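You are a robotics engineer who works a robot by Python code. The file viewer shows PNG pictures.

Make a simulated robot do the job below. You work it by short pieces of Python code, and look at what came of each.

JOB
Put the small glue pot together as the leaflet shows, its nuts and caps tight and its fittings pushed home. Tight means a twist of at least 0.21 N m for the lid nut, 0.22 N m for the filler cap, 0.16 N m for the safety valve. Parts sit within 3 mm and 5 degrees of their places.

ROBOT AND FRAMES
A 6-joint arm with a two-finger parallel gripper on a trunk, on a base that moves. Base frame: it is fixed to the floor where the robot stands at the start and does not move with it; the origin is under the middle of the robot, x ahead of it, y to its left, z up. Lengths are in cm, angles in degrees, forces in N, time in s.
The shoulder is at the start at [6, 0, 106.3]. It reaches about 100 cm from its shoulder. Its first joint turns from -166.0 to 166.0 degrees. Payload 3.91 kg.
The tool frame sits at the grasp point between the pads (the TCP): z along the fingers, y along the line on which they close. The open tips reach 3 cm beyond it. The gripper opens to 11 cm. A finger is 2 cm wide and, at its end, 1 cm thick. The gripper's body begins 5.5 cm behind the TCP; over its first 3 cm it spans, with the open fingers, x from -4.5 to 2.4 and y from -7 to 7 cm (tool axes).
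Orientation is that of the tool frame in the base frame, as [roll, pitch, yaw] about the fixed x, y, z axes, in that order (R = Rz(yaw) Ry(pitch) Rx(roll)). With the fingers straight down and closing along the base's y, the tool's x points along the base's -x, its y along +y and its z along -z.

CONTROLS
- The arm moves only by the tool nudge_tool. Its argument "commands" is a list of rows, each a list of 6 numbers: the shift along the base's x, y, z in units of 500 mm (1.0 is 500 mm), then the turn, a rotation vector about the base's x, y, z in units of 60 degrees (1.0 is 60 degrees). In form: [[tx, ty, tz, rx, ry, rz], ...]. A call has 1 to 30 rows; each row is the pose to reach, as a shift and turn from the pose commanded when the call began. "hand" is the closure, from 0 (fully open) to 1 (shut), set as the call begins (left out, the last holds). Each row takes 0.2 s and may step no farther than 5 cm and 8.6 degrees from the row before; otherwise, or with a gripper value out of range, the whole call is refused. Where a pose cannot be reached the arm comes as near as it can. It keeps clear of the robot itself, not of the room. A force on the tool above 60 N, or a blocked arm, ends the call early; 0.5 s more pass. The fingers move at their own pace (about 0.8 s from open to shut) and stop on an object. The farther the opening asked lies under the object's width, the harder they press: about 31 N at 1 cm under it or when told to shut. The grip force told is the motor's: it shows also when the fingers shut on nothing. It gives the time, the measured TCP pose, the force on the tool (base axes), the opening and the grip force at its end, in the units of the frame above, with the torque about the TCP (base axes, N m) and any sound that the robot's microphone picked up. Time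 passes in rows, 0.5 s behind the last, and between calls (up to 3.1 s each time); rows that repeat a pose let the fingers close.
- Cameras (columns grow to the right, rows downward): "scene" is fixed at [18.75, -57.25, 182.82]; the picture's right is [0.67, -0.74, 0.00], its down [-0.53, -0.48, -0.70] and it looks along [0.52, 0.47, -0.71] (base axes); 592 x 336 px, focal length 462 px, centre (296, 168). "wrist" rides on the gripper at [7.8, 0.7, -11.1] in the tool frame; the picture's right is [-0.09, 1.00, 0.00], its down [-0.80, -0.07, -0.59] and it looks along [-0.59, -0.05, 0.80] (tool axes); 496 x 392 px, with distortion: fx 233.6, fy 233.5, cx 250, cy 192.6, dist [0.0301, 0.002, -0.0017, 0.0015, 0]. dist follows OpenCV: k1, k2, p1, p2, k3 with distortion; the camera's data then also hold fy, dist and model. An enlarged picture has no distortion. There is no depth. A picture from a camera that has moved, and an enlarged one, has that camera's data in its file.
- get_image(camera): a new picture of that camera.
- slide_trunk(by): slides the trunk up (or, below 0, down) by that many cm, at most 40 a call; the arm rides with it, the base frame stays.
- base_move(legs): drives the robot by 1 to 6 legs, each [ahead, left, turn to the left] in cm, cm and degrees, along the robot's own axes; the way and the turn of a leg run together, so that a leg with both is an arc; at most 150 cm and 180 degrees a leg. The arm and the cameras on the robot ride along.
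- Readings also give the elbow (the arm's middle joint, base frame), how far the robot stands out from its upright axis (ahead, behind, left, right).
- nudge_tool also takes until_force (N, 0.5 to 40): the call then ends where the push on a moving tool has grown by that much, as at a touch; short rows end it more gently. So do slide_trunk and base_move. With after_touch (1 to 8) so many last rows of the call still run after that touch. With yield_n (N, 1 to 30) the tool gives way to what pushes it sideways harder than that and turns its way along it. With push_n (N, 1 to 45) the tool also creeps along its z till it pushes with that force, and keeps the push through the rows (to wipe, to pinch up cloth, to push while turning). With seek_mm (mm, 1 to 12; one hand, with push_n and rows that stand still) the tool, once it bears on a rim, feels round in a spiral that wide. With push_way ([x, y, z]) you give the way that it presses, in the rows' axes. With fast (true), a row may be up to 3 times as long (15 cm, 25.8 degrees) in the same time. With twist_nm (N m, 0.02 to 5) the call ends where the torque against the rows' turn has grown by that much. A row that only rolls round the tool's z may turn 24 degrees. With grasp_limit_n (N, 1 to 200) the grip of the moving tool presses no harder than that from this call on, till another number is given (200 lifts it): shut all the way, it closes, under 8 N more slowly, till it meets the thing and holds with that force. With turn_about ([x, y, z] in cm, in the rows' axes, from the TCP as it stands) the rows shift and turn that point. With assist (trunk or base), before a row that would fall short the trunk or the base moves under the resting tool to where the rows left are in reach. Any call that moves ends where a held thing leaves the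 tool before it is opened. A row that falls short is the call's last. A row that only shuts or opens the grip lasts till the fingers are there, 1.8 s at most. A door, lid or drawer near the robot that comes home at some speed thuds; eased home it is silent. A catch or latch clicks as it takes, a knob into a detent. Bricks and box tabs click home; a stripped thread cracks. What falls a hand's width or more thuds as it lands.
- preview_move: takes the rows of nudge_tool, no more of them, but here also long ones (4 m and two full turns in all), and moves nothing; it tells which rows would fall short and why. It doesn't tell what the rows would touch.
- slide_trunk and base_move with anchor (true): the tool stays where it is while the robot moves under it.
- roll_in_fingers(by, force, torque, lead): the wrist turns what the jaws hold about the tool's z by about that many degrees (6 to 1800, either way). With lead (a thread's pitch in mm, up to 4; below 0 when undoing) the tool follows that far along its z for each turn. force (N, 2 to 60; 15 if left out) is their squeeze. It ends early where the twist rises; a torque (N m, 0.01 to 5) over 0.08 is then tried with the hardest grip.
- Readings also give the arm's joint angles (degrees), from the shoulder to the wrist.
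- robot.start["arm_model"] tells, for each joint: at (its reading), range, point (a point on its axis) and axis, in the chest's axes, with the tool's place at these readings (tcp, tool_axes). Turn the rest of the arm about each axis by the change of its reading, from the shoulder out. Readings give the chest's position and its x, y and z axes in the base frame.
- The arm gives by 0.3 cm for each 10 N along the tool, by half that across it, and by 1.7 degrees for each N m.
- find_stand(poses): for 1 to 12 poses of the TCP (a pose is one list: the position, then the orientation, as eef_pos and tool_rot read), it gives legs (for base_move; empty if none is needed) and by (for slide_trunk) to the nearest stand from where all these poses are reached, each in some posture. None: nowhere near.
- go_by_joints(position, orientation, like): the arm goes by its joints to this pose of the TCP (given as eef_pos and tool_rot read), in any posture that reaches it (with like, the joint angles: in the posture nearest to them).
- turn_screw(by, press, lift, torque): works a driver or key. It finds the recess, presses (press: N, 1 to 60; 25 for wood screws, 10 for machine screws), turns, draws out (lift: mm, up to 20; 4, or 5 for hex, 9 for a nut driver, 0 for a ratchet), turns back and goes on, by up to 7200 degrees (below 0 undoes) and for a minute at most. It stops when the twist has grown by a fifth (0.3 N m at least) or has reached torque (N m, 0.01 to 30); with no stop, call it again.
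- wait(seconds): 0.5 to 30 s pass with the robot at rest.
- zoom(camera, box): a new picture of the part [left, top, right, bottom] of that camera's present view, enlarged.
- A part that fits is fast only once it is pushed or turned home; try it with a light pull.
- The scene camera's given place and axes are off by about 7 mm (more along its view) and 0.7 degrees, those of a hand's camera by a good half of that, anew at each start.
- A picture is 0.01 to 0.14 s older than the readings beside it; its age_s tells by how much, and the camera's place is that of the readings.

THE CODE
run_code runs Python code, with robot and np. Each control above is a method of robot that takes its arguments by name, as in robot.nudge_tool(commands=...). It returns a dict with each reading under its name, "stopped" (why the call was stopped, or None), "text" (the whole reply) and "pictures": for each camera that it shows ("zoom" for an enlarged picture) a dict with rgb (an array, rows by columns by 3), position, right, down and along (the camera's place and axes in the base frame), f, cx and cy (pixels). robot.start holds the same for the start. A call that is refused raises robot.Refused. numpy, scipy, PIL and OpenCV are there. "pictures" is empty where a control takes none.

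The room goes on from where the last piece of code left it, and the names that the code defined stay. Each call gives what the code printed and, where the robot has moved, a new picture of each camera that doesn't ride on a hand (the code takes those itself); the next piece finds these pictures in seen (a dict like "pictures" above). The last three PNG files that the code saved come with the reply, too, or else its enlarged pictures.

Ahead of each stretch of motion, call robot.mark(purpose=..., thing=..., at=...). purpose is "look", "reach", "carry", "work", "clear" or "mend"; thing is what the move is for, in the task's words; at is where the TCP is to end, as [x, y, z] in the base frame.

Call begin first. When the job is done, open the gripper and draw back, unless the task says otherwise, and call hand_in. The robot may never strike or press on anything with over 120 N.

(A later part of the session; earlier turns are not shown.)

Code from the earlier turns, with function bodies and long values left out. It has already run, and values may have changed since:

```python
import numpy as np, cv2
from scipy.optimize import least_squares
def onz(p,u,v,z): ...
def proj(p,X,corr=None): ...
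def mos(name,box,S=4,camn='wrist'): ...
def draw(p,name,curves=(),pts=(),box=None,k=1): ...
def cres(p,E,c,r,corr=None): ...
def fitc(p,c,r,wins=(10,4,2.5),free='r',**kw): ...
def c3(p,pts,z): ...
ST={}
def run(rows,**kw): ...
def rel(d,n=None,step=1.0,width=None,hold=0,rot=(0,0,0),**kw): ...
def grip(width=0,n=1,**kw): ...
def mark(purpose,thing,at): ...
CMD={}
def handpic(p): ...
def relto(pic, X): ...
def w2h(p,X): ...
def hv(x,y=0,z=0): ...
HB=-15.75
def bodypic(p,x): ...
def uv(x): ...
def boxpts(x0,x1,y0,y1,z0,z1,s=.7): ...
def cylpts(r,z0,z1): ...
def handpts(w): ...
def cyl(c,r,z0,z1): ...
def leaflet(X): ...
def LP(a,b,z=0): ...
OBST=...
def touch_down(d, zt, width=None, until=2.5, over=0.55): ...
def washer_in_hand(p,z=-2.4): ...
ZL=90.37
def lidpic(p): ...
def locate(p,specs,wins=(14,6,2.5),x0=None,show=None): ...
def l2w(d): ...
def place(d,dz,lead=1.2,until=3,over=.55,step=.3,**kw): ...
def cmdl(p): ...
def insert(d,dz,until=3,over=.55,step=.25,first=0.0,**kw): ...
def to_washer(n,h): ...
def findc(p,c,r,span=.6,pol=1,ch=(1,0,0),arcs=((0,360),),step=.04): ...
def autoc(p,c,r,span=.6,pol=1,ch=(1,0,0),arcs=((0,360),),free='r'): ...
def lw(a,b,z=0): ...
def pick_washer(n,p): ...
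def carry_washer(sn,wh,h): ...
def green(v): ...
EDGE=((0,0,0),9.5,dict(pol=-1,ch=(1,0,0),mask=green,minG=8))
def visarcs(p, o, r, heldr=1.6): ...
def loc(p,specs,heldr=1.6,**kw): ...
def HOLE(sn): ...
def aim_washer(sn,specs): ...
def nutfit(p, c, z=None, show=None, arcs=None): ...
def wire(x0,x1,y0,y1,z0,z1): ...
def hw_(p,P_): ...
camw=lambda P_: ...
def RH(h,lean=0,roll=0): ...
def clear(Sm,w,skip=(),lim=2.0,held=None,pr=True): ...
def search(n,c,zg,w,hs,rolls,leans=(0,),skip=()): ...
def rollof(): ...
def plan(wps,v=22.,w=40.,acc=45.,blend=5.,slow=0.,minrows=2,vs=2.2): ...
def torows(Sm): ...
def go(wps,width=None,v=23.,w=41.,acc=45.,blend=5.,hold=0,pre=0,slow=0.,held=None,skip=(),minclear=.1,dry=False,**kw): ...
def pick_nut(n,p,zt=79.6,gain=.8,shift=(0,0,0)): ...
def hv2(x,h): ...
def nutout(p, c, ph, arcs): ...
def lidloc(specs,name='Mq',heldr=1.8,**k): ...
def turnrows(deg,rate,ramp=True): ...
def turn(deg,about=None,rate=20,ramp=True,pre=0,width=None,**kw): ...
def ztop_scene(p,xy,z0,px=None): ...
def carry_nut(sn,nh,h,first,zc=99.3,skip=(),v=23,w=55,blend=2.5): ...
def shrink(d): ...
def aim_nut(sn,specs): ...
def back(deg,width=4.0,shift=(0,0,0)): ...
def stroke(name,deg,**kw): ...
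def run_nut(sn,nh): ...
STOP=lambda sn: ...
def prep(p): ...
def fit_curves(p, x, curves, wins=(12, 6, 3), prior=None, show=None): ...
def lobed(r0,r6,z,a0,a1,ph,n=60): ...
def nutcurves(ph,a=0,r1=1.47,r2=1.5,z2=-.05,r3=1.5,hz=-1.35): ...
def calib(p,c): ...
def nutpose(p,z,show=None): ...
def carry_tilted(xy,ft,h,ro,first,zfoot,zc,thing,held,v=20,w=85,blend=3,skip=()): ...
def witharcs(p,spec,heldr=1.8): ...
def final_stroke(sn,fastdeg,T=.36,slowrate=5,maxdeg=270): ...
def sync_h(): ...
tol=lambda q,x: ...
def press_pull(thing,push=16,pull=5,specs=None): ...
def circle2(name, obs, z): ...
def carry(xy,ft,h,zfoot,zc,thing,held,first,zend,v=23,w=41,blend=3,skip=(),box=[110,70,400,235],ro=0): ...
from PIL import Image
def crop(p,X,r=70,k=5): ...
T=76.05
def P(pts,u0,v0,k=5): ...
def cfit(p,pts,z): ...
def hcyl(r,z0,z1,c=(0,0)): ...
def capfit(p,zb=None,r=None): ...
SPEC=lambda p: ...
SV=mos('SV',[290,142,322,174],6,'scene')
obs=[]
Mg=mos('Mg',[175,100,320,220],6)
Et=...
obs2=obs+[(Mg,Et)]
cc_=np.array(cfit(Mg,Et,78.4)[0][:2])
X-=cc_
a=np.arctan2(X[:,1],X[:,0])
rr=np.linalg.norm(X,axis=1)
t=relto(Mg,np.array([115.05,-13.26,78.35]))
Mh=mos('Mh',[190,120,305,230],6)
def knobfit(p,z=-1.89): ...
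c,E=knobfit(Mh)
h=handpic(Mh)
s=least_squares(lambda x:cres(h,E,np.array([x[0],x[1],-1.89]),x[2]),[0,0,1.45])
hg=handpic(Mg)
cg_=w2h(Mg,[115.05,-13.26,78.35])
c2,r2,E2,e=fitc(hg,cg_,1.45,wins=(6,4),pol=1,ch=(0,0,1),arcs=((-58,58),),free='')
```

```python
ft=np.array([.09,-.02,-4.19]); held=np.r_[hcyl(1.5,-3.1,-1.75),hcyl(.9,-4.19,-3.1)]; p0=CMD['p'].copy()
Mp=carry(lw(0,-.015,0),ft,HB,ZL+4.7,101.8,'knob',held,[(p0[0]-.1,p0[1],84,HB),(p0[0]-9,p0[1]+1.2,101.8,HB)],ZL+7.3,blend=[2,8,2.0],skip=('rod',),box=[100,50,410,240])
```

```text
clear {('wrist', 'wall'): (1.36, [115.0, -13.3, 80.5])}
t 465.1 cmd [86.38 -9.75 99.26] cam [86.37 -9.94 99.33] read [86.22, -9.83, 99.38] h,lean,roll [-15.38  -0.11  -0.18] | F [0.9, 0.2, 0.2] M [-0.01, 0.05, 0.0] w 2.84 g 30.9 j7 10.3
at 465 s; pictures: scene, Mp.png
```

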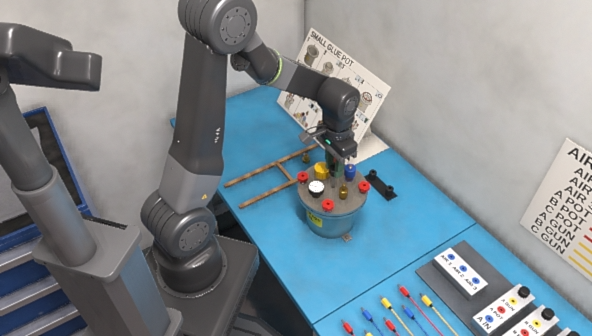

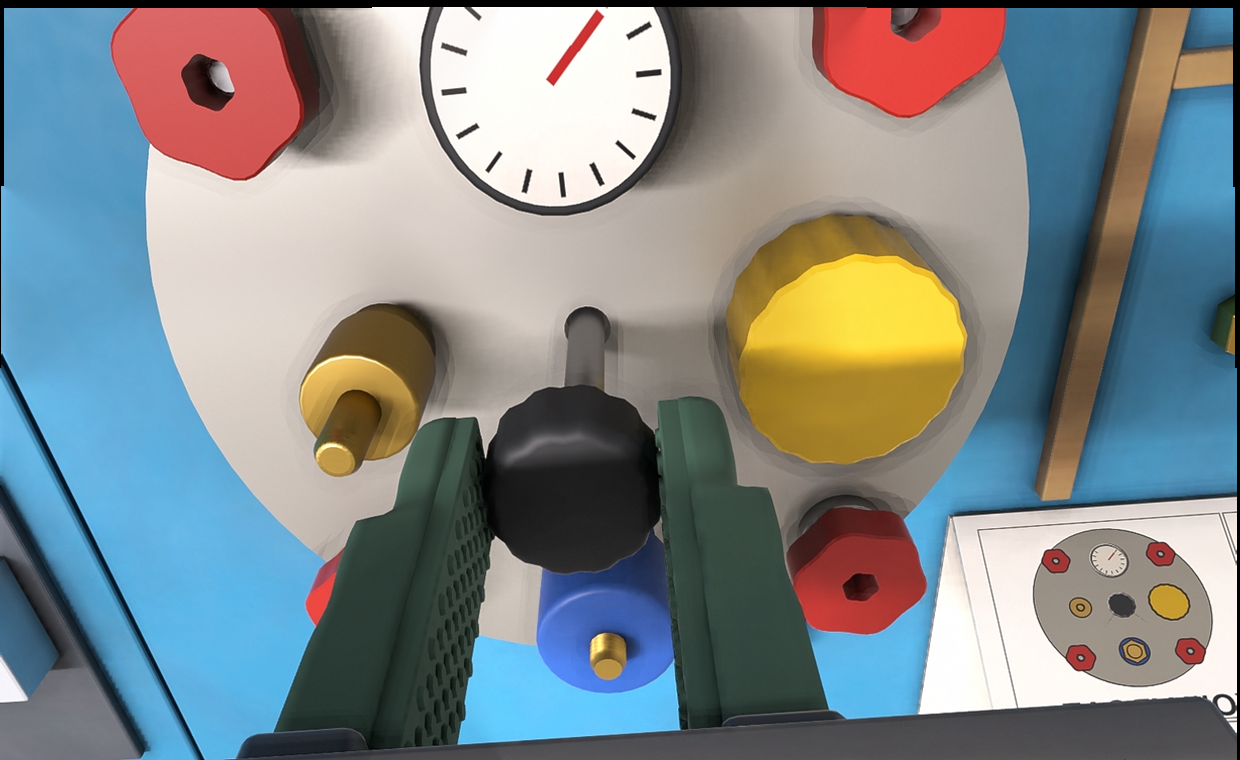

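```python
CH=((0,0,0),.51,dict(pol=1,arcs=((95,265),)))
q=locate(Mp,[witharcs(Mp,EDGE),CH]); print('foot',tol(q,ft).round(3),'cmd',cmdl(Mp).round(3), q['Rt'].apply([0,0,1]).round(4))
Mq=mos('Mq',[205,115,288,205],6); h=handpic(Mq)
for z in (-2.9,-3.05,-3.2):
    c,r3,E3,e=fitc(h,np.array([0.1,0,z]),1.47,wins=(10,5,4),pol=1,ch=(1,1,1),arcs=((118,242),),free='r'); print('skirt',c.round(3),round(r3,3),len(E3),round(e,2))
c,r_,E=autoc(q,np.array([5.53,0,5.14]),.3,span=.3,pol=-1,ch=(1,0,0))
print('gauge centre',onz(q,553,81,3.55).round(3),'needle',np.degrees(np.arctan2(*(onz(q,601,13,3.55)-onz(q,553,81,3.55))[[1,0]])))
Image.fromarray(Mq['rgb']).resize((996,1080),Image.LANCZOS).save('Mq.png')
```

```text
locate [-0.086  0.17   0.132] [(68, 0.18), (34, 0.06)]
foot [-0.069 -0.132  4.899] cmd [-0.107 -0.083  8.89 ] [-0.002  -0.0031 -1.    ]
skirt [-0.033  0.001 -2.9  ] 1.401 38 1.92
skirt [ 0.109 -0.018 -3.05 ] 1.472 25 1.03
skirt [ 0.192 -0.031 -3.2  ] 1.484 20 0.36
circle [ 5.575 -0.018  5.14 ] 0.299 116 0.15
gauge centre [-5.528  0.07   3.55 ] needle 135.57422472728075
at 465 s; pictures: Mq.png
```

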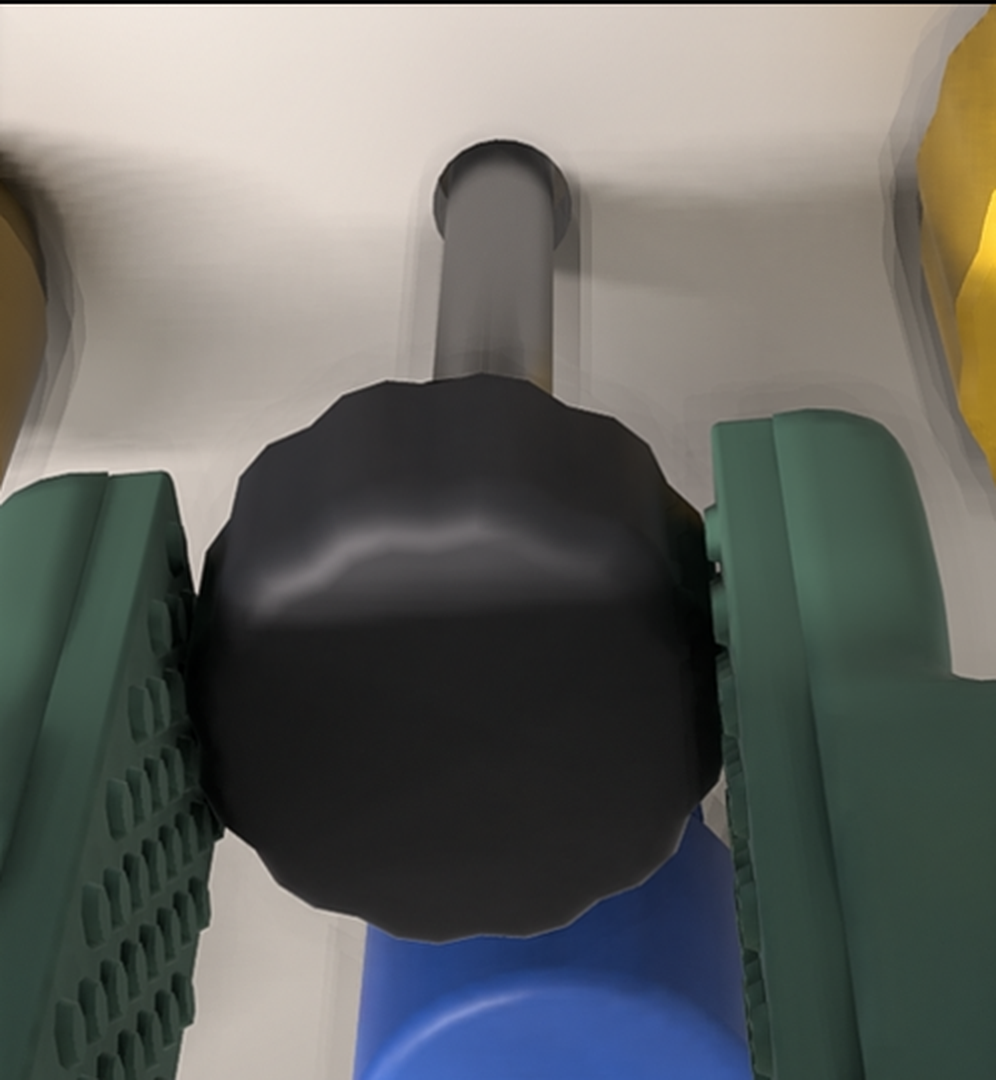

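```python
d=shrink(l2w(np.array([.065,.112]))); print(d)
mark('carry','knob',CMD['p']+[d[0],d[1],-1.9])
insert(d,2.3,until=10)
Mp=mos('Mp',[100,50,410,240],4); q=locate(Mp,[witharcs(Mp,EDGE),CH]); c,E=knobfit(Mp,-1.8); print('foot',tol(q,ft).round(3))
```

```text
[0.04988862 0.04838083]
t 468.0 cmd [86.43 -9.7  97.6 ] cam [86.33 -9.6  97.61] read [86.41, -9.64, 97.58] h,lean,roll [-15.27  -0.14  -0.01] | F [0.0, 0.4, 1.8] M [0.05, -0.07, -0.02] w 2.84 g 30.8 j7 10.5
   > heard: snap
   > stopped in row 12: the force on the tool changed by as much as was asked; the commanded pose now lies on the row's line, as far along as the tool got
went down 1.66 of 2.3
locate [0.141 0.061 0.092] [(67, 0.22), (34, 0.21)]
knob [ 0.066 -0.035 -1.8  ] 30 0.83
foot [0.026 0.085 3.144]
at 468 s; pictures: scene, Mp.png
```

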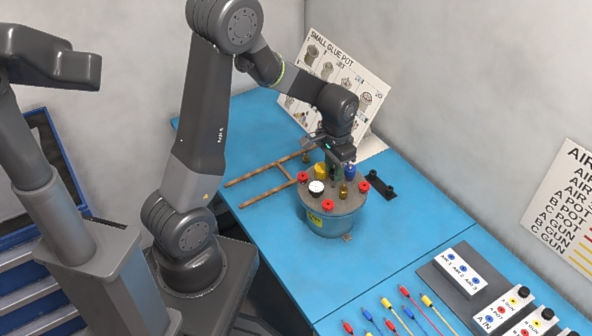

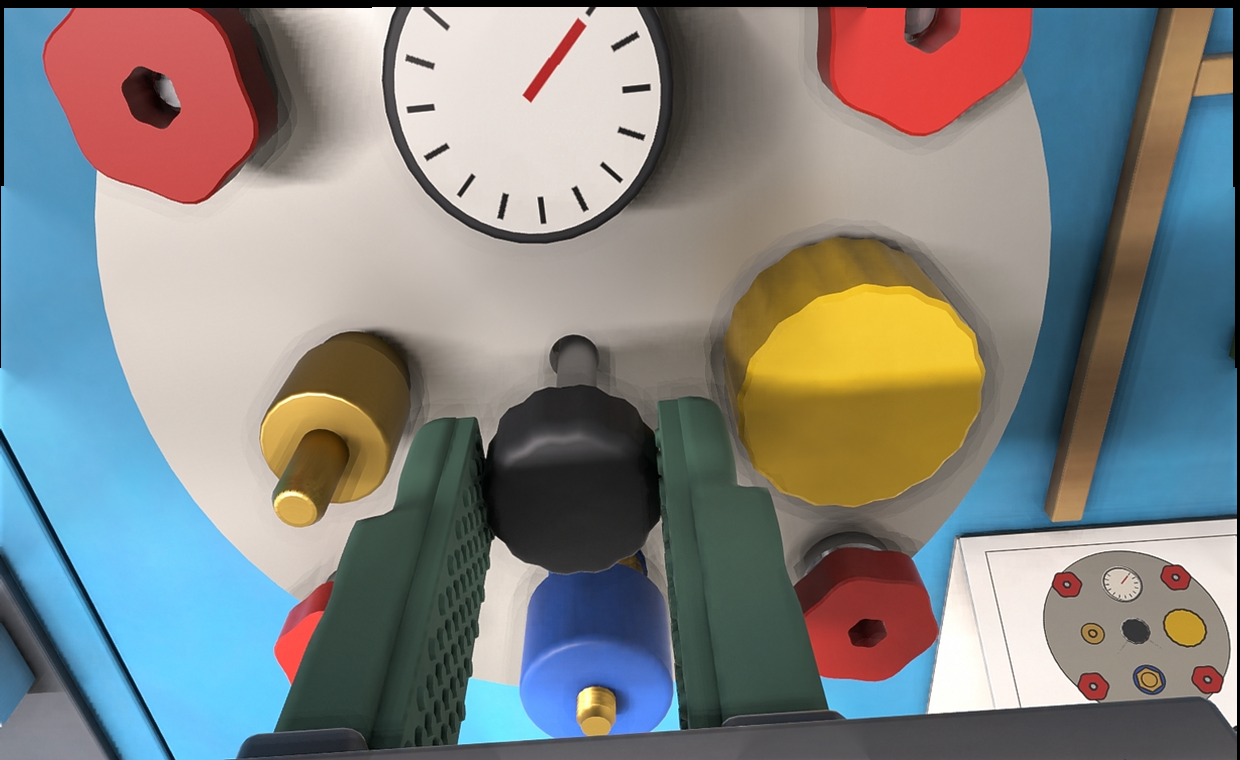

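```python
mark('work','knob',CMD['p']-[0,0,.3]); z0=ST['p'][2]
rel([0,0,-1.2],step=.15,until_force=16); print('sank',round(z0-ST['p'][2],2))
Mp=mos('Mp',[100,50,410,240],4); q=locate(Mp,[witharcs(Mp,EDGE),CH]); c,E=knobfit(Mp,-1.8); print('foot',tol(q,ft).round(3))
V0=np.array([100,11.35,77.5])
WV=mos('WV',[380,100,480,200],6); print(proj(WV,V0))
im=Image.new('RGB',(1536,768)); im.paste(Image.fromarray(SV['rgb']).resize((768,768),Image.LANCZOS),(0,0)); im.paste(Image.fromarray(WV['rgb']).resize((768,768),Image.LANCZOS),(768,0)); im.save('a.png')
```

```text
t 469.7 cmd [86.43 -9.7  97.3 ] cam [86.31 -9.63 97.61] read [86.38, -9.67, 97.58] h,lean,roll [-15.28  -0.11  -0.01] | F [0.1, 0.3, 2.7] M [0.0, -0.05, 0.0] w 2.84 g 31.3 j7 10.5
   > stopped in row 6: the force on the tool changed by as much as was asked; the commanded pose now lies on the row's line, as far along as the tool got
sank 0.01
locate [0.142 0.056 0.098] [(67, 0.21), (34, 0.17)]
knob [ 0.068 -0.034 -1.8  ] 26 0.61
foot [0.01  0.051 3.142]
[250.6400593  224.43319701]
at 470 s; pictures: scene, Mp.png, WV.png, a.png
```

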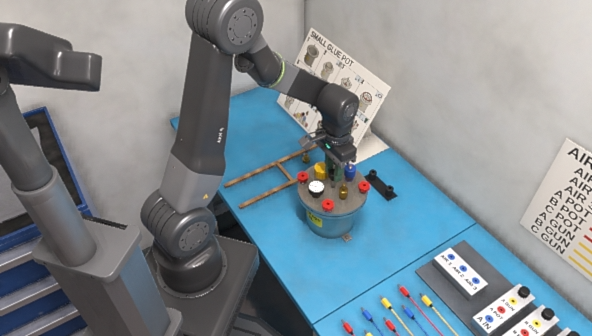

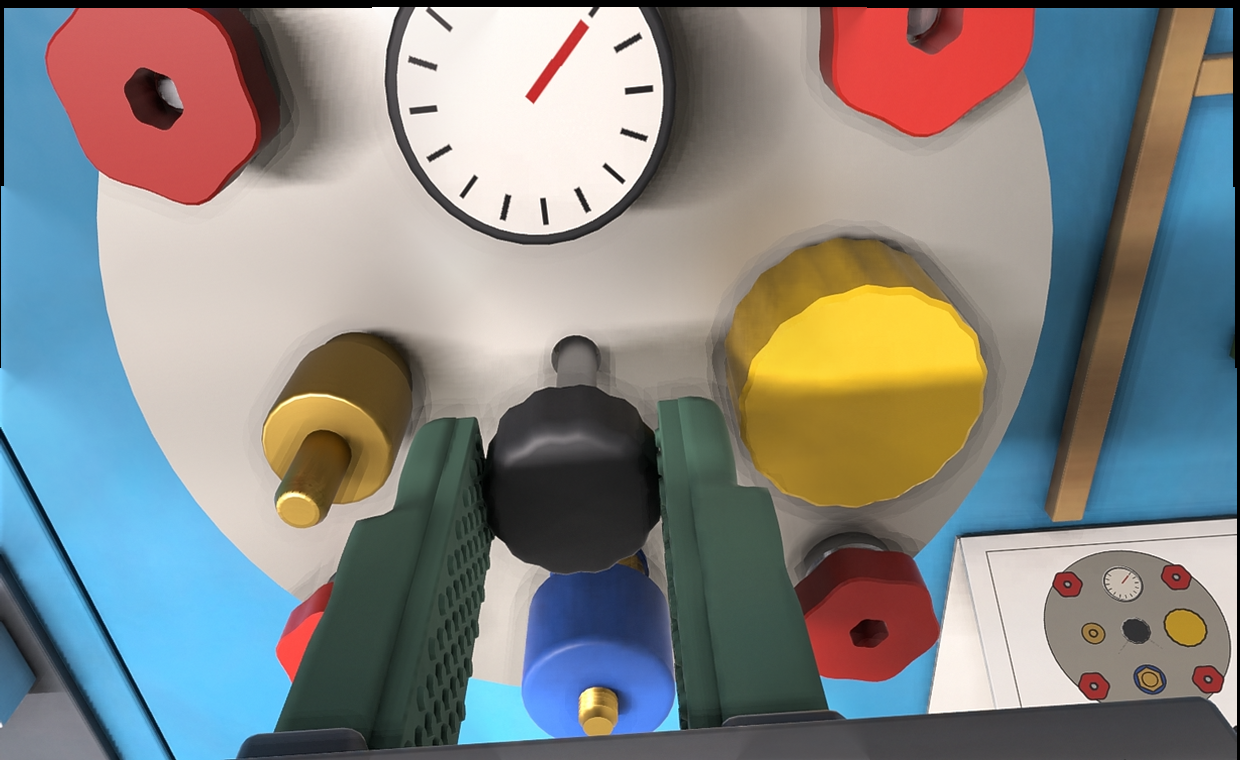

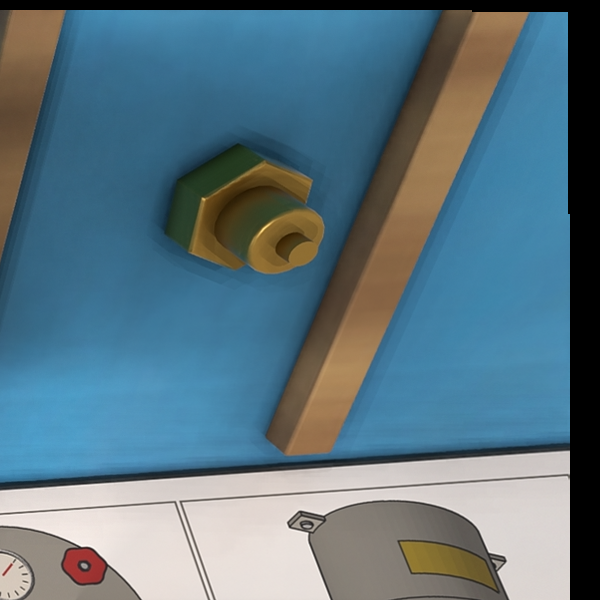

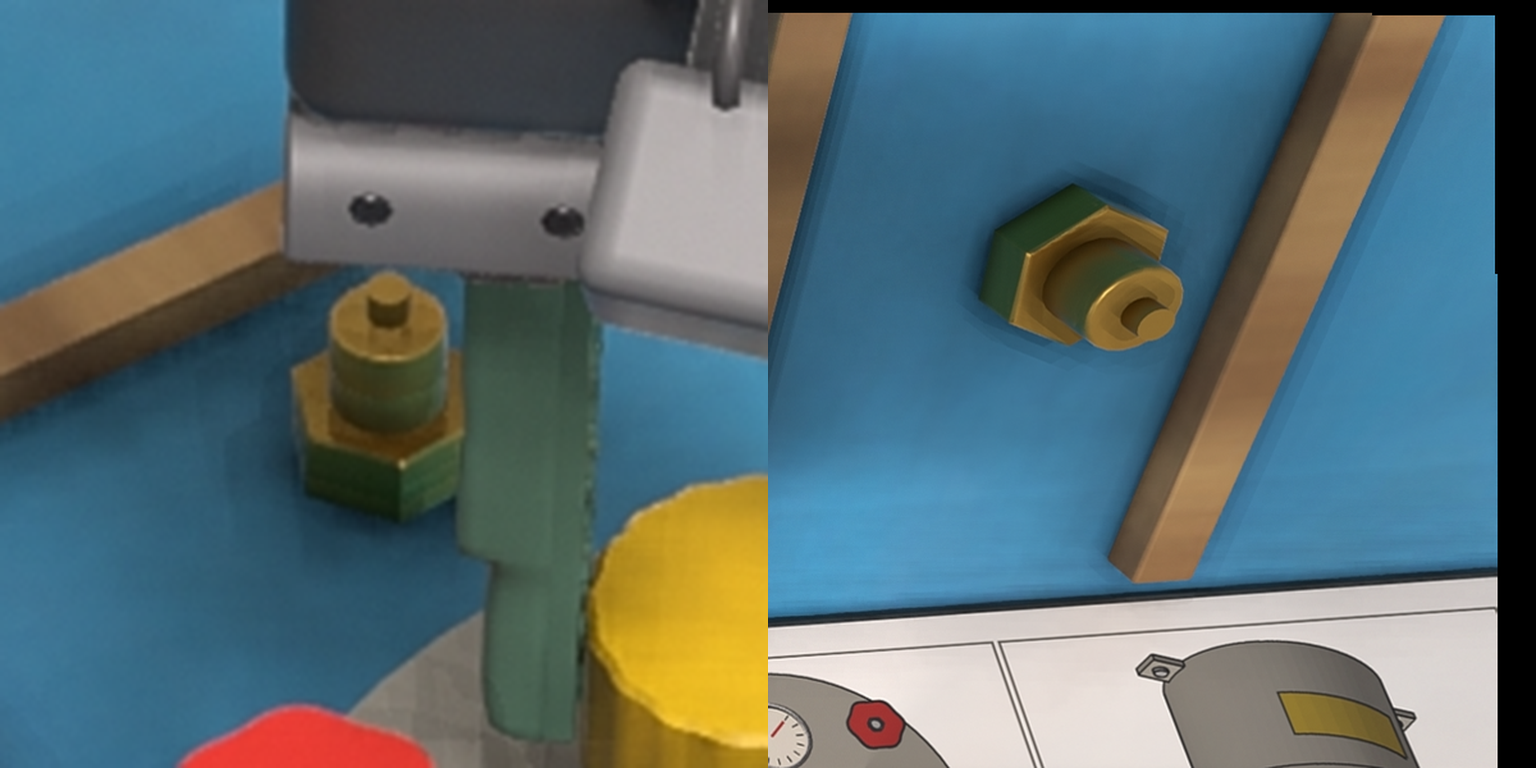

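```python
bot=[(240,143),(177,180),(165,232)]; top=[(313,180),(266,161),(203,197),(190,252),(241,270)]
B=np.array([onz(WV,u,v,T) for u,v in bot]); print(B.round(2))
def hexres(x,obs):
    r=[]
    for p,pts,lv in obs:
        z=T if lv==0 else x[4]
        Cn=np.array([[x[0]+x[2]*np.cos(x[3]+k*np.pi/3),x[1]+x[2]*np.sin(x[3]+k*np.pi/3),z] for k in range(6)]); U=np.array([proj(p,c) for c in Cn])
        for uv_ in pts: k=np.argmin(np.linalg.norm(U-uv_,axis=1)); r+=list(U[k]-uv_)
    return np.array(r)
best=min([least_squares(hexres,[100,11.35,1.35,a,77.2],args=([(WV,bot,0),(WV,top,1)],)) for a in np.radians([0,20,40])],key=lambda s:s.cost); xv=best.x; print(xv.round(3),np.degrees(xv[3])%60,np.sqrt(2*best.cost/16))
sb=P([(305,492),(401,520)],0,0,4); st=P([(293,371),(303,437),(402,463)],0,0,4)
b2=min([least_squares(hexres,[100,11.35,1.35,a,77.2],args=([(SV,sb,0),(SV,st,1)],)) for a in np.radians([0,20,40])],key=lambda s:s.cost); print(b2.x.round(3),np.degrees(b2.x[3])%60)
for z in (78.6,78.8,79,79.2,79.4): print(z,onz(WV,302,253,z).round(2),onz(SV,*P([(388,291)],0,0,4)[0],z).round(2),cfit(WV,[(249,248),(290,207),(324,230),(272,274)],z-.4))
print('uv',uv(xv))
for u,v in [(268,436),(286,455),(333,452),(445,12),(0,255),(62,12)]: print(uv(onz(WV,u,v,T)),uv(onz(WV,u,v,T+1)))
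```

```text
[[ 98.67  11.84  76.05]
 [ 99.13  10.47  76.05]
 [100.45  10.23  76.05]]
[100.015  11.552   1.386   0.875  77.166] 50.10744509514881 1.200447607233198
[100.206  11.528   1.376  -0.179  77.102] 49.75692585108783
78.6 [100.42  11.85  78.6 ] [100.59  11.82  78.6 ] (array([100.23,  11.73,  78.2 ]), 0.82)
78.8 [100.28  11.73  78.8 ] [100.43  11.69  78.8 ] (array([100.09,  11.61,  78.4 ]), 0.81)
79 [100.14  11.61  79.  ] [100.27  11.55  79.  ] (array([99.95, 11.49, 78.6 ]), 0.81)
79.2 [100.    11.49  79.2 ] [100.11  11.42  79.2 ] (array([99.81, 11.37, 78.8 ]), 0.8)
79.4 [99.85 11.36 79.4 ] [99.95 11.29 79.4 ] (array([99.67, 11.25, 79.  ]), 0.8)
uv [93.12 38.27]
[100.19  41.69] [99.5  40.88]
[100.86  42.39] [100.15  41.56]
[100.87  43.63] [100.16  42.76]
[89.07 41.7 ] [88.72 40.89]
[94.17 33.23] [93.67 32.68]
[88.32 33.2 ] [87.99 32.65]
at 470 s; pictures: none, as the robot has not moved
```

```python
VV=np.array([100.05,11.55]); OBST['valve']=cyl(VV,1.39,T,79.2); OBST['knobM']=cyl(lw(0,0,0)[:2],1.5,ZL+3,ZL+5.6); hV=50.
clear([np.r_[VV,z,hV,0,0] for z in np.arange(79.3,100,1.)],3.8,skip=('valve',),lim=4)
p0=CMD['p'].copy(); mark('reach','safety valve',[VV[0],VV[1],79.35])
W=[(p0[0],p0[1],101.3,HB),(VV[0]-3.5,VV[1]-2.2,98.5,hV-18),(VV[0],VV[1],87,hV),(VV[0],VV[1],83.2,hV)]
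go(W,width=3.8,pre=2,blend=[1.8,7,2],slow=1.0,skip=('knobM','rod'))
Mg=mos('Mg',[185,105,310,215],6)
```

```text
clear {}
clear {('fing', 'tube'): (0.67, [86.4, -9.7, 97.6]), ('fing', 'capM'): (1.22, [86.4, -9.7, 97.6]), ('fing', 'valve'): (1.12, [100.0, 11.6, 83.2])}
t 473.8 cmd [100.05  11.55  83.2 ] cam [100.13  11.64  83.55] read [99.93, 11.69, 83.48] h,lean,roll [50.39  0.13  0.04] | F [-0.2, 0.2, -0.6] M [0.0, -0.03, 0.0] w 3.83 g 0.0 j7 -31.9
at 474 s; pictures: scene, Mg.png
```

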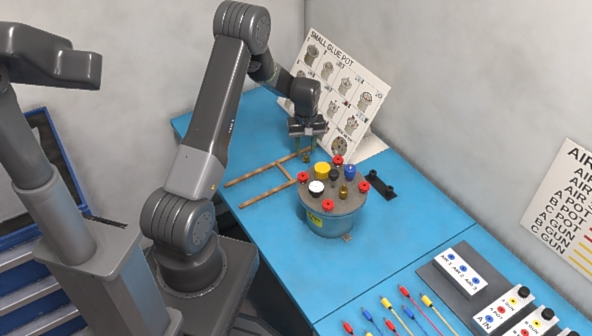

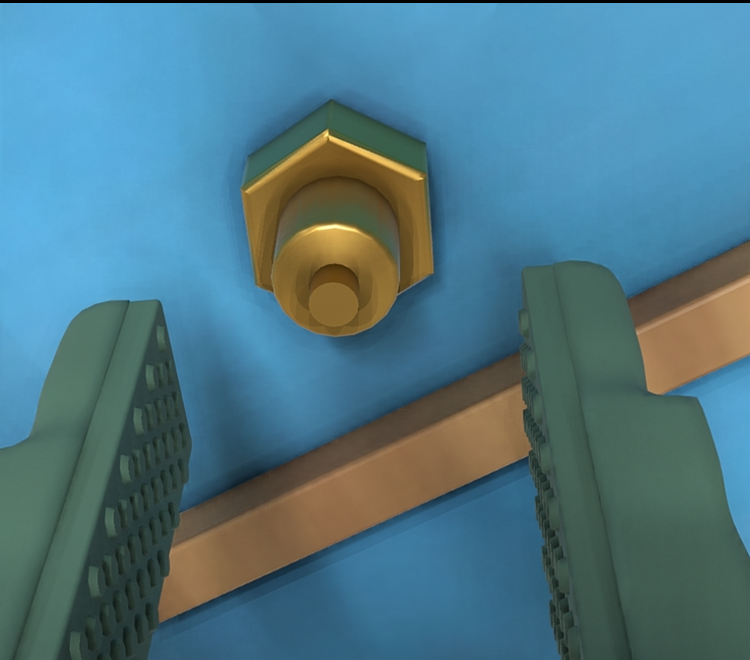

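```python
gb_=[(249,156),(332,99),(426,143)]; gt_=[(241,190),(328,129),(428,177),(434,273),(255,286)]
b=least_squares(hexres,xv,args=([(Mg,gb_,0),(Mg,gt_,1)],)); xg=b.x; print(xg.round(3),np.degrees(xg[3])%60,np.sqrt(2*b.cost/16))
for z in (79,79.15,79.3):
    c,r_=c3(Mg,[(309,304),(333,282),(358,304)],z); print(c.round(3),round(r_,3))
for z in (78.45,78.6,78.75):
    c,r_=c3(Mg,[(272,280),(335,336),(399,280)],z); c,r_,E,e=fitc(Mg,c,r_,wins=(3,2),pol=-1,ch=(1,0,-1),arcs=((hV-45,hV+45),)); print(c.round(3),round(r_,3),len(E),e)
print(relto(Mg,np.r_[xg[:2],T]), Mg['tcp'],Mg['cmd'])
```

```text
[100.318  11.5     1.404   0.859  77.167] 49.19877529500976 0.6260008782511256
[100.401  11.557  79.   ] 0.301
[100.34   11.506  79.15 ] 0.298
[100.279  11.456  79.3  ] 0.295
[100.365  11.519  78.45 ] 0.798 30 0.24780230204612244
[100.306  11.47   78.6  ] 0.79 30 0.24780225557961216
[100.247  11.421  78.75 ] 0.783 30 0.24780229591191577
[100.23557467  11.41300331  75.70282914] [100.13212145  11.63722408  83.54717086] [100.05  11.55  83.2 ]
at 474 s; pictures: none, as the robot has not moved
```

```python
OBST.pop('valve'); t=np.array([100.2,11.37]); hV=48.9
mark('reach','safety valve',[t[0],t[1],79.3])
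go([(t[0],t[1],81.8,hV),(t[0],t[1],79.3,hV)],blend=.8,v=10,slow=.7)
Mg2=mos('Mg2',[190,120,305,230],6)
```

```text
clear {}
t 475.1 cmd [100.2   11.37  79.3 ] cam [100.21  11.41  79.52] read [99.99, 11.48, 79.45] h,lean,roll [49.48 -0.06  0.07] | F [-0.1, -0.7, -0.3] M [-0.01, -0.04, -0.02] w 3.83 g 0.1 j7 -31.4
at 475 s; pictures: scene, Mg2.png
```

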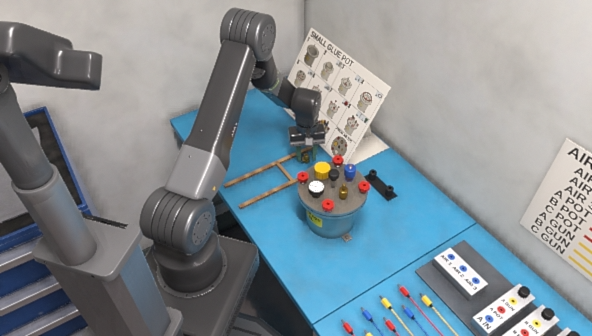

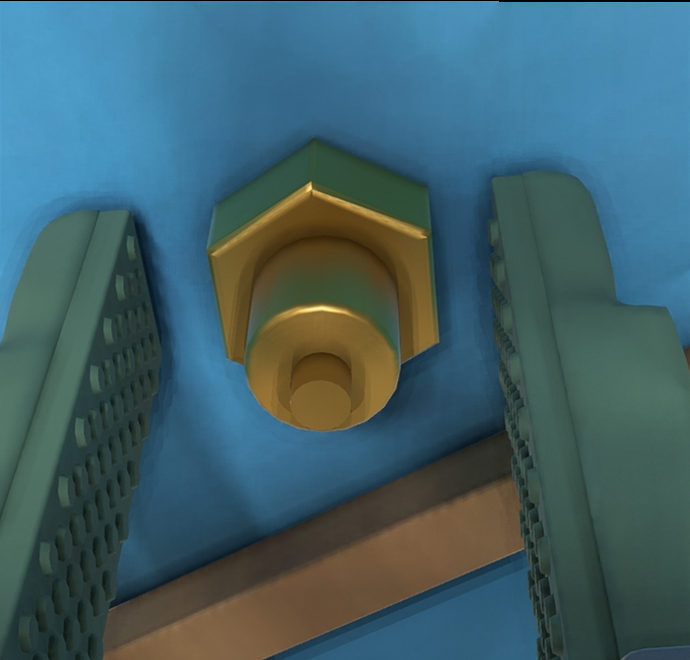

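```python
def hexhand(p,bot,top,R=1.395):
    h=handpic(p)
    def rs(x):
        r=[]
        for pts,z in ((bot,x[2]),(top,x[2]+x[4])):
            U=np.array([proj(h,np.array([x[0]+R*np.cos(x[3]+k*np.pi/3),x[1]+R*np.sin(x[3]+k*np.pi/3),z])) for k in range(6)])
            for u in pts: k=np.argmin(np.linalg.norm(U-u,axis=1)); r+=list(U[k]-u)
        return np.array(r)
    s=least_squares(rs,[0,0,-3.4,0,1.1]); print('hex',s.x[:3].round(3),'ang',round(np.degrees(s.x[3]),1),'h',round(s.x[4],3),'rms',round(float(np.sqrt(np.mean(s.fun**2))),2)); return s.x
for R in (1.386,1.4): x=hexhand(Mg2,[(215,205),(315,138),(428,186)],[(207,253),(311,183),(431,233),(439,342),(227,358)],R)
h=handpic(Mg2)
for z in (-1.05,-.9,-.75):
    c,r_=c3(h,[(245,370),(325,431),(401,365)],z); c,r_,E,e=fitc(h,c,r_,wins=(3,2),pol=-1,ch=(1,0,-1),arcs=((-80,80),)); print(c.round(3),round(r_,3),len(E),e)
```

```text
hex [-0.011  0.076 -3.41 ] ang -0.0 h 1.085 rms 0.63
hex [ 0.068  0.064 -3.554] ang -0.0 h 1.096 rms 0.63
[ 0.066  0.054 -1.05 ] 0.788 53 0.22569533128614372
[-0.034  0.069 -0.9  ] 0.778 53 0.22569533019269844
[-0.134  0.084 -0.75 ] 0.768 53 0.22569533245153398
at 475 s; pictures: none, as the robot has not moved
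```

```python
sh=hv(.0,.05); row=[float(sh[0]/50),float(sh[1]/50),-.19/50,0,0,0]
run([row,row,row],hand=1.0)
Mh=mos('Mh',[190,120,305,230],6)
```

```text
t 475.8 cmd [100.16  11.4   79.11] cam [100.18  11.34  79.33] read [100.13, 11.34, 79.34] h,lean,roll [48.97 -0.01  0.1 ] | F [0.1, 0.1, -0.5] M [-0.01, 0.0, 0.02] w 2.7 g 30.9 j7 -31.0
   > mean force: [0.17, 0.1, -0.3]
at 476 s; pictures: scene, Mh.png
```

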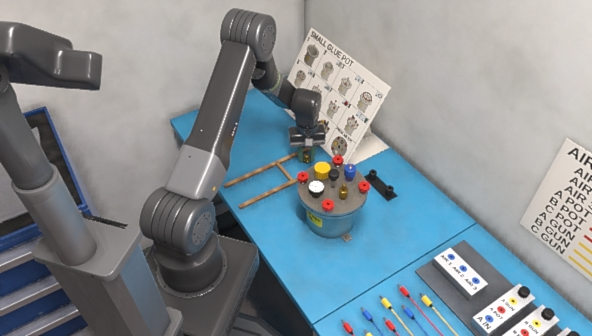

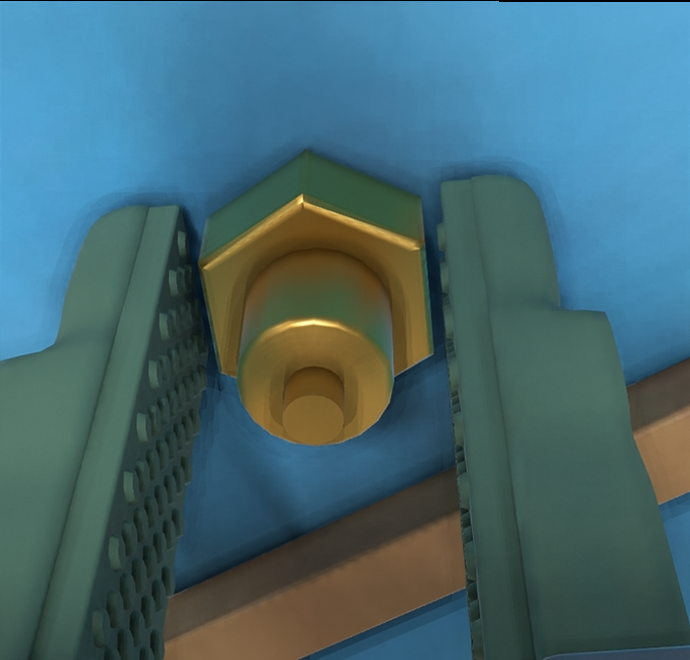

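```python
for R in (1.386,1.4): x=hexhand(Mh,[(207,216),(306,150),(421,198)],[(199,266),(303,195),(424,246),(433,353),(220,374)],R)
h=handpic(Mh)
for z in (-.9,-.75,-.6):
    c,r_=c3(h,[(238,383),(318,445),(394,380)],z); c,r_,E,e=fitc(h,c,r_,wins=(3,2),pol=-1,ch=(1,0,-1),arcs=((-80,80),)); print(c.round(3),round(r_,3),len(E),e)
print(w2h(Mh,[100.25,11.45,T]))
```

```text
hex [ 0.034 -0.003 -3.23 ] ang 0.3 h 1.09 rms 0.8
hex [ 0.114 -0.016 -3.372] ang 0.3 h 1.101 rms 0.8
[ 0.133 -0.024 -0.9  ] 0.787 53 0.26430279292547026
[ 0.031 -0.008 -0.75 ] 0.777 53 0.26430278490625403
[-0.071  0.008 -0.6  ] 0.767 53 0.26430278630845044
[ 0.13108948  0.01837207 -3.27741642]
at 476 s; pictures: none, as the robot has not moved
```

```python
ft=np.array([.07,-.01,-3.28]); held=hcyl(1.42,-3.28,-2.2); p0=CMD['p'].copy(); hR=158.
Mp=carry(lw(5.53,-.015,0),ft,hR,ZL+5.5,101.2,'safety valve',held,[(p0[0],p0[1],83,hV+3),(p0[0]-1.5,p0[1]-3,101.2,hV+48)],ZL+7.9,blend=[2,7,1.6],skip=('regS',),box=[100,50,410,240])
```

```text
clear {('held', 'regM'): (1.2, [91.8, -11.3, 99.2]), ('fing', 'regM'): (1.48, [91.8, -11.3, 99.2])}
t 480.3 cmd [ 91.85 -11.33  99.15] cam [ 91.9  -11.21  99.41] read [91.67, -11.28, 99.39] h,lean,roll [158.36   0.18  -0.09] | F [0.9, 0.1, 0.2] M [0.01, 0.0, -0.01] w 2.7 g 31.3 j7 -164.7
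at 480 s; pictures: scene, Mp.png
```

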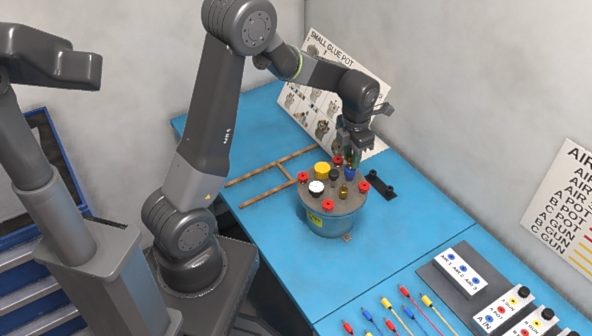

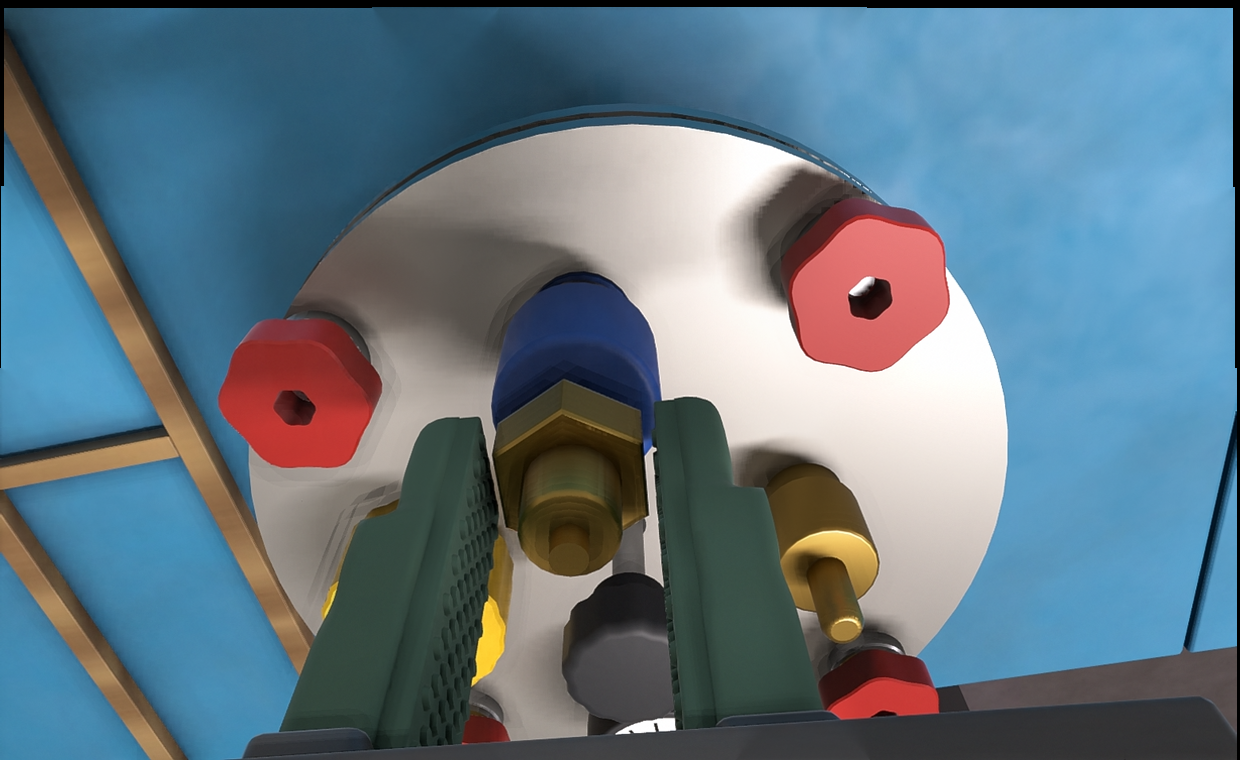

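```python
q=locate(Mp,[witharcs(Mp,EDGE)]); print('foot',tol(q,ft).round(3),'cmd',cmdl(Mp).round(3), q['Rt'].apply([0,0,1]).round(4))
Mq=mos('Mq',[205,110,288,200],6); qq=lidpic(Mq); qq['position']=qq['position']+(q['position']-lidpic(Mp)['position'])
for z in (1.6,1.75):
    c,r_,E,e=fitc(qq,np.array([5.5,0,z]),1.59,wins=(8,3),pol=1,ch=(1,0,0),arcs=((-75,-25),(25,75)),free=''); print('reg skirt',c.round(3),r_,len(E),round(e,2))
c,r_,E,e=fitc(qq,np.array([5.5,0,0]),1.19,wins=(8,3),pol=1,ch=(1,0,0),arcs=((-45,40),),free=''); print('disc',c.round(3),r_,len(E),round(e,2))
draw(qq,'a',curves=[np.array([[5.52+r*np.cos(t),-.01+r*np.sin(t),z] for t in np.linspace(0,6.283,80)]) for r,z in ((1.6,1.7),(1.6,4.1))],k=2)
```

```text
locate [-0.002 -0.031  0.081] [(101, 0.16)]
foot [ 5.519 -0.003  5.838] cmd [ 5.582 -0.12   8.78 ] [-0.003   0.0018 -1.    ]
reg skirt [5.449 0.013 1.6  ] 1.59 15 0.3
reg skirt [5.495 0.001 1.75 ] 1.59 14 0.28
disc [ 5.506 -0.001  0.   ] 1.19 28 0.25
at 480 s; pictures: Mq.png, a.png
```

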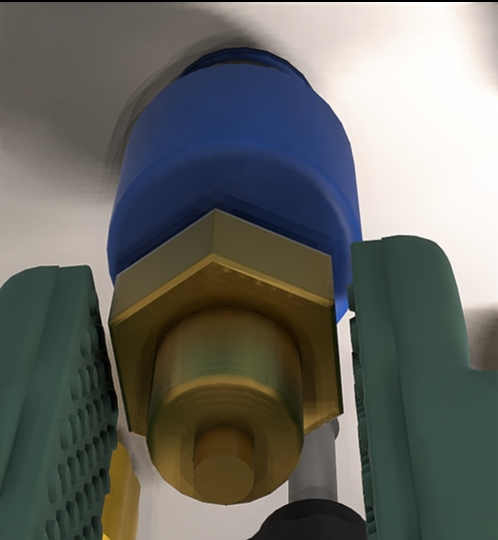

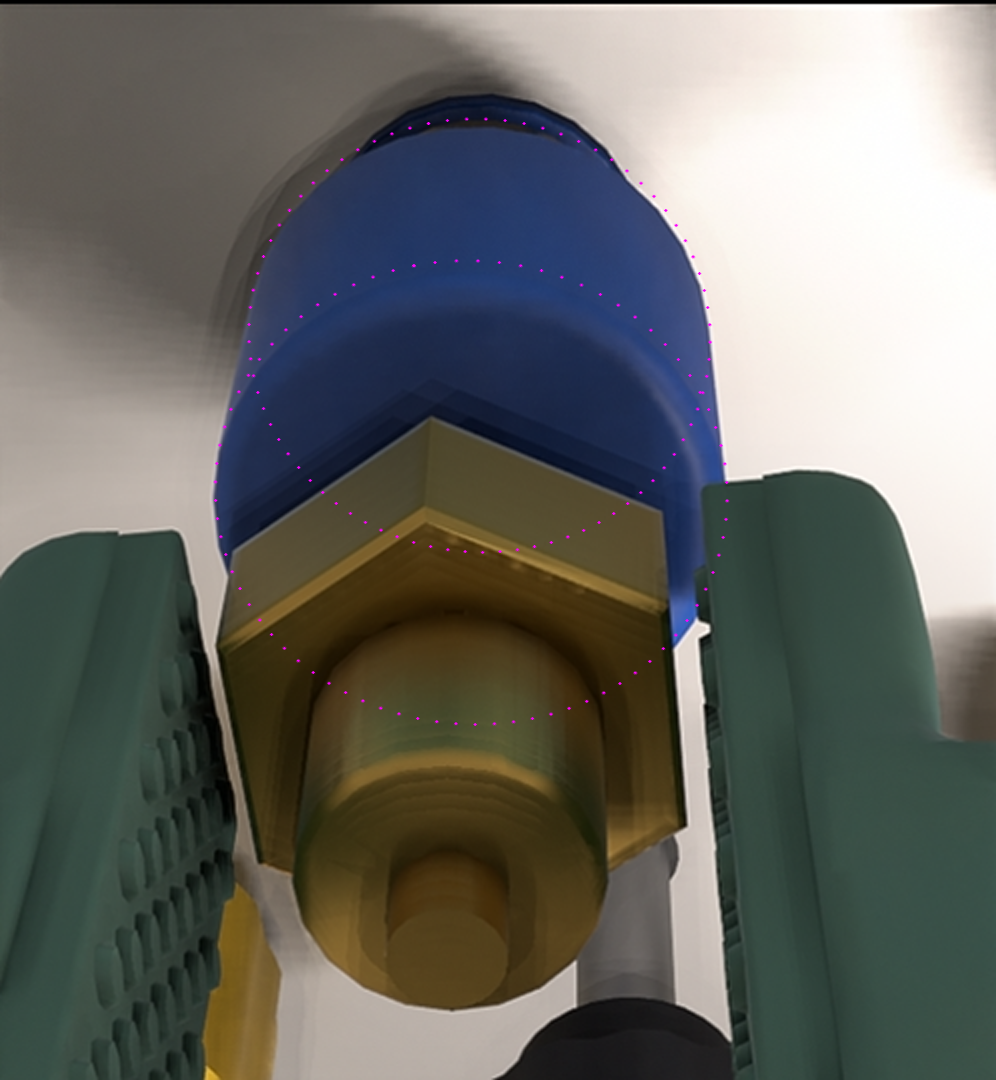

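```python
mark('carry','safety valve',CMD['p']-[0,0,1.1])
insert(np.zeros(2),1.2,until=6)
Mp=mos('Mp',[100,50,410,240],4); q=locate(Mp,[witharcs(Mp,EDGE)]); print('foot',tol(q,ft).round(3),q['Rt'].apply([0,0,1]).round(4))
```

```text
t 482.3 cmd [ 91.85 -11.33  98.49] cam [ 91.96 -11.18  98.5 ] read [91.75, -11.26, 98.46] h,lean,roll [158.31   0.09  -0.05] | F [0.4, 0.4, -1.3] M [-0.02, 0.02, 0.0] w 2.7 g 30.8 j7 -164.8
   > stopped in row 8: the force on the tool changed by as much as was asked; the commanded pose now lies on the row's line, as far along as the tool got
went down 0.66 of 1.2
locate [-0.104 -0.083  0.037] [(90, 0.14)]
foot [ 5.47  -0.009  4.89 ] [-0.0014  0.0011 -1.    ]
at 482 s; pictures: scene, Mp.png
```

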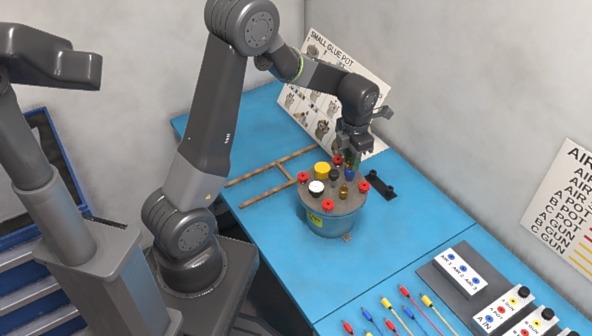

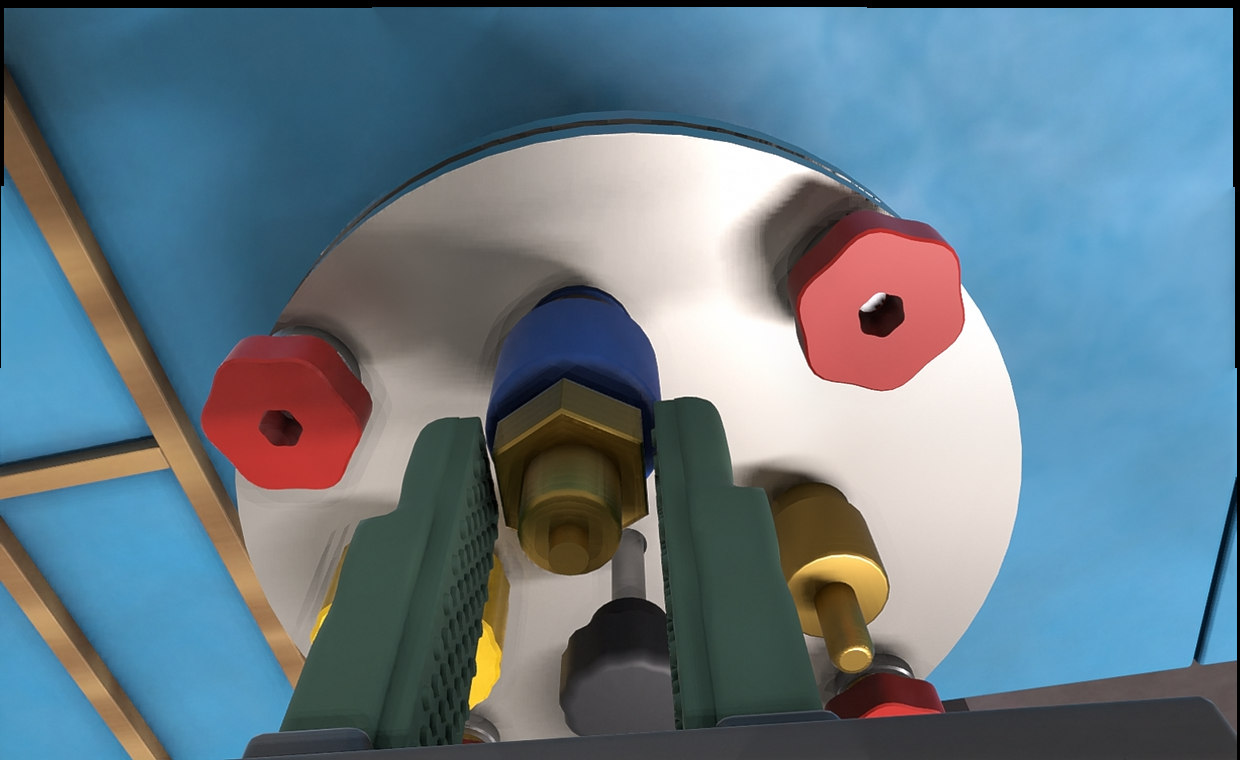

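```python
mark('work','safety valve',CMD['p']-[0,0,.4])
r=stroke('valve',332,about=ft[:2],rate=20,twist_nm=.11,push_n=4)
Mp=mos('Mp',[100,50,410,240],4); q=locate(Mp,[witharcs(Mp,EDGE)]); print('foot',tol(q,ft).round(3),q['Rt'].apply([0,0,1]).round(4))
```

```text
t 486.2 cmd [ 91.85 -11.2   98.26] cam [ 91.87 -11.2   98.24] read [91.79, -11.21, 98.31] h,lean,roll [-173.83    0.04   -0.12] | F [1.0, 2.3, 2.6] M [0.0, -0.07, 0.01] w 2.7 g 31.0 j7 167.4
turned -331.8 sank 0.27
total 332
locate [-0.018 -0.053  0.184] [(90, 0.2)]
foot [ 5.474 -0.053  4.771] [-0.0015  0.0017 -1.    ]
at 486 s; pictures: scene, Mp.png
```

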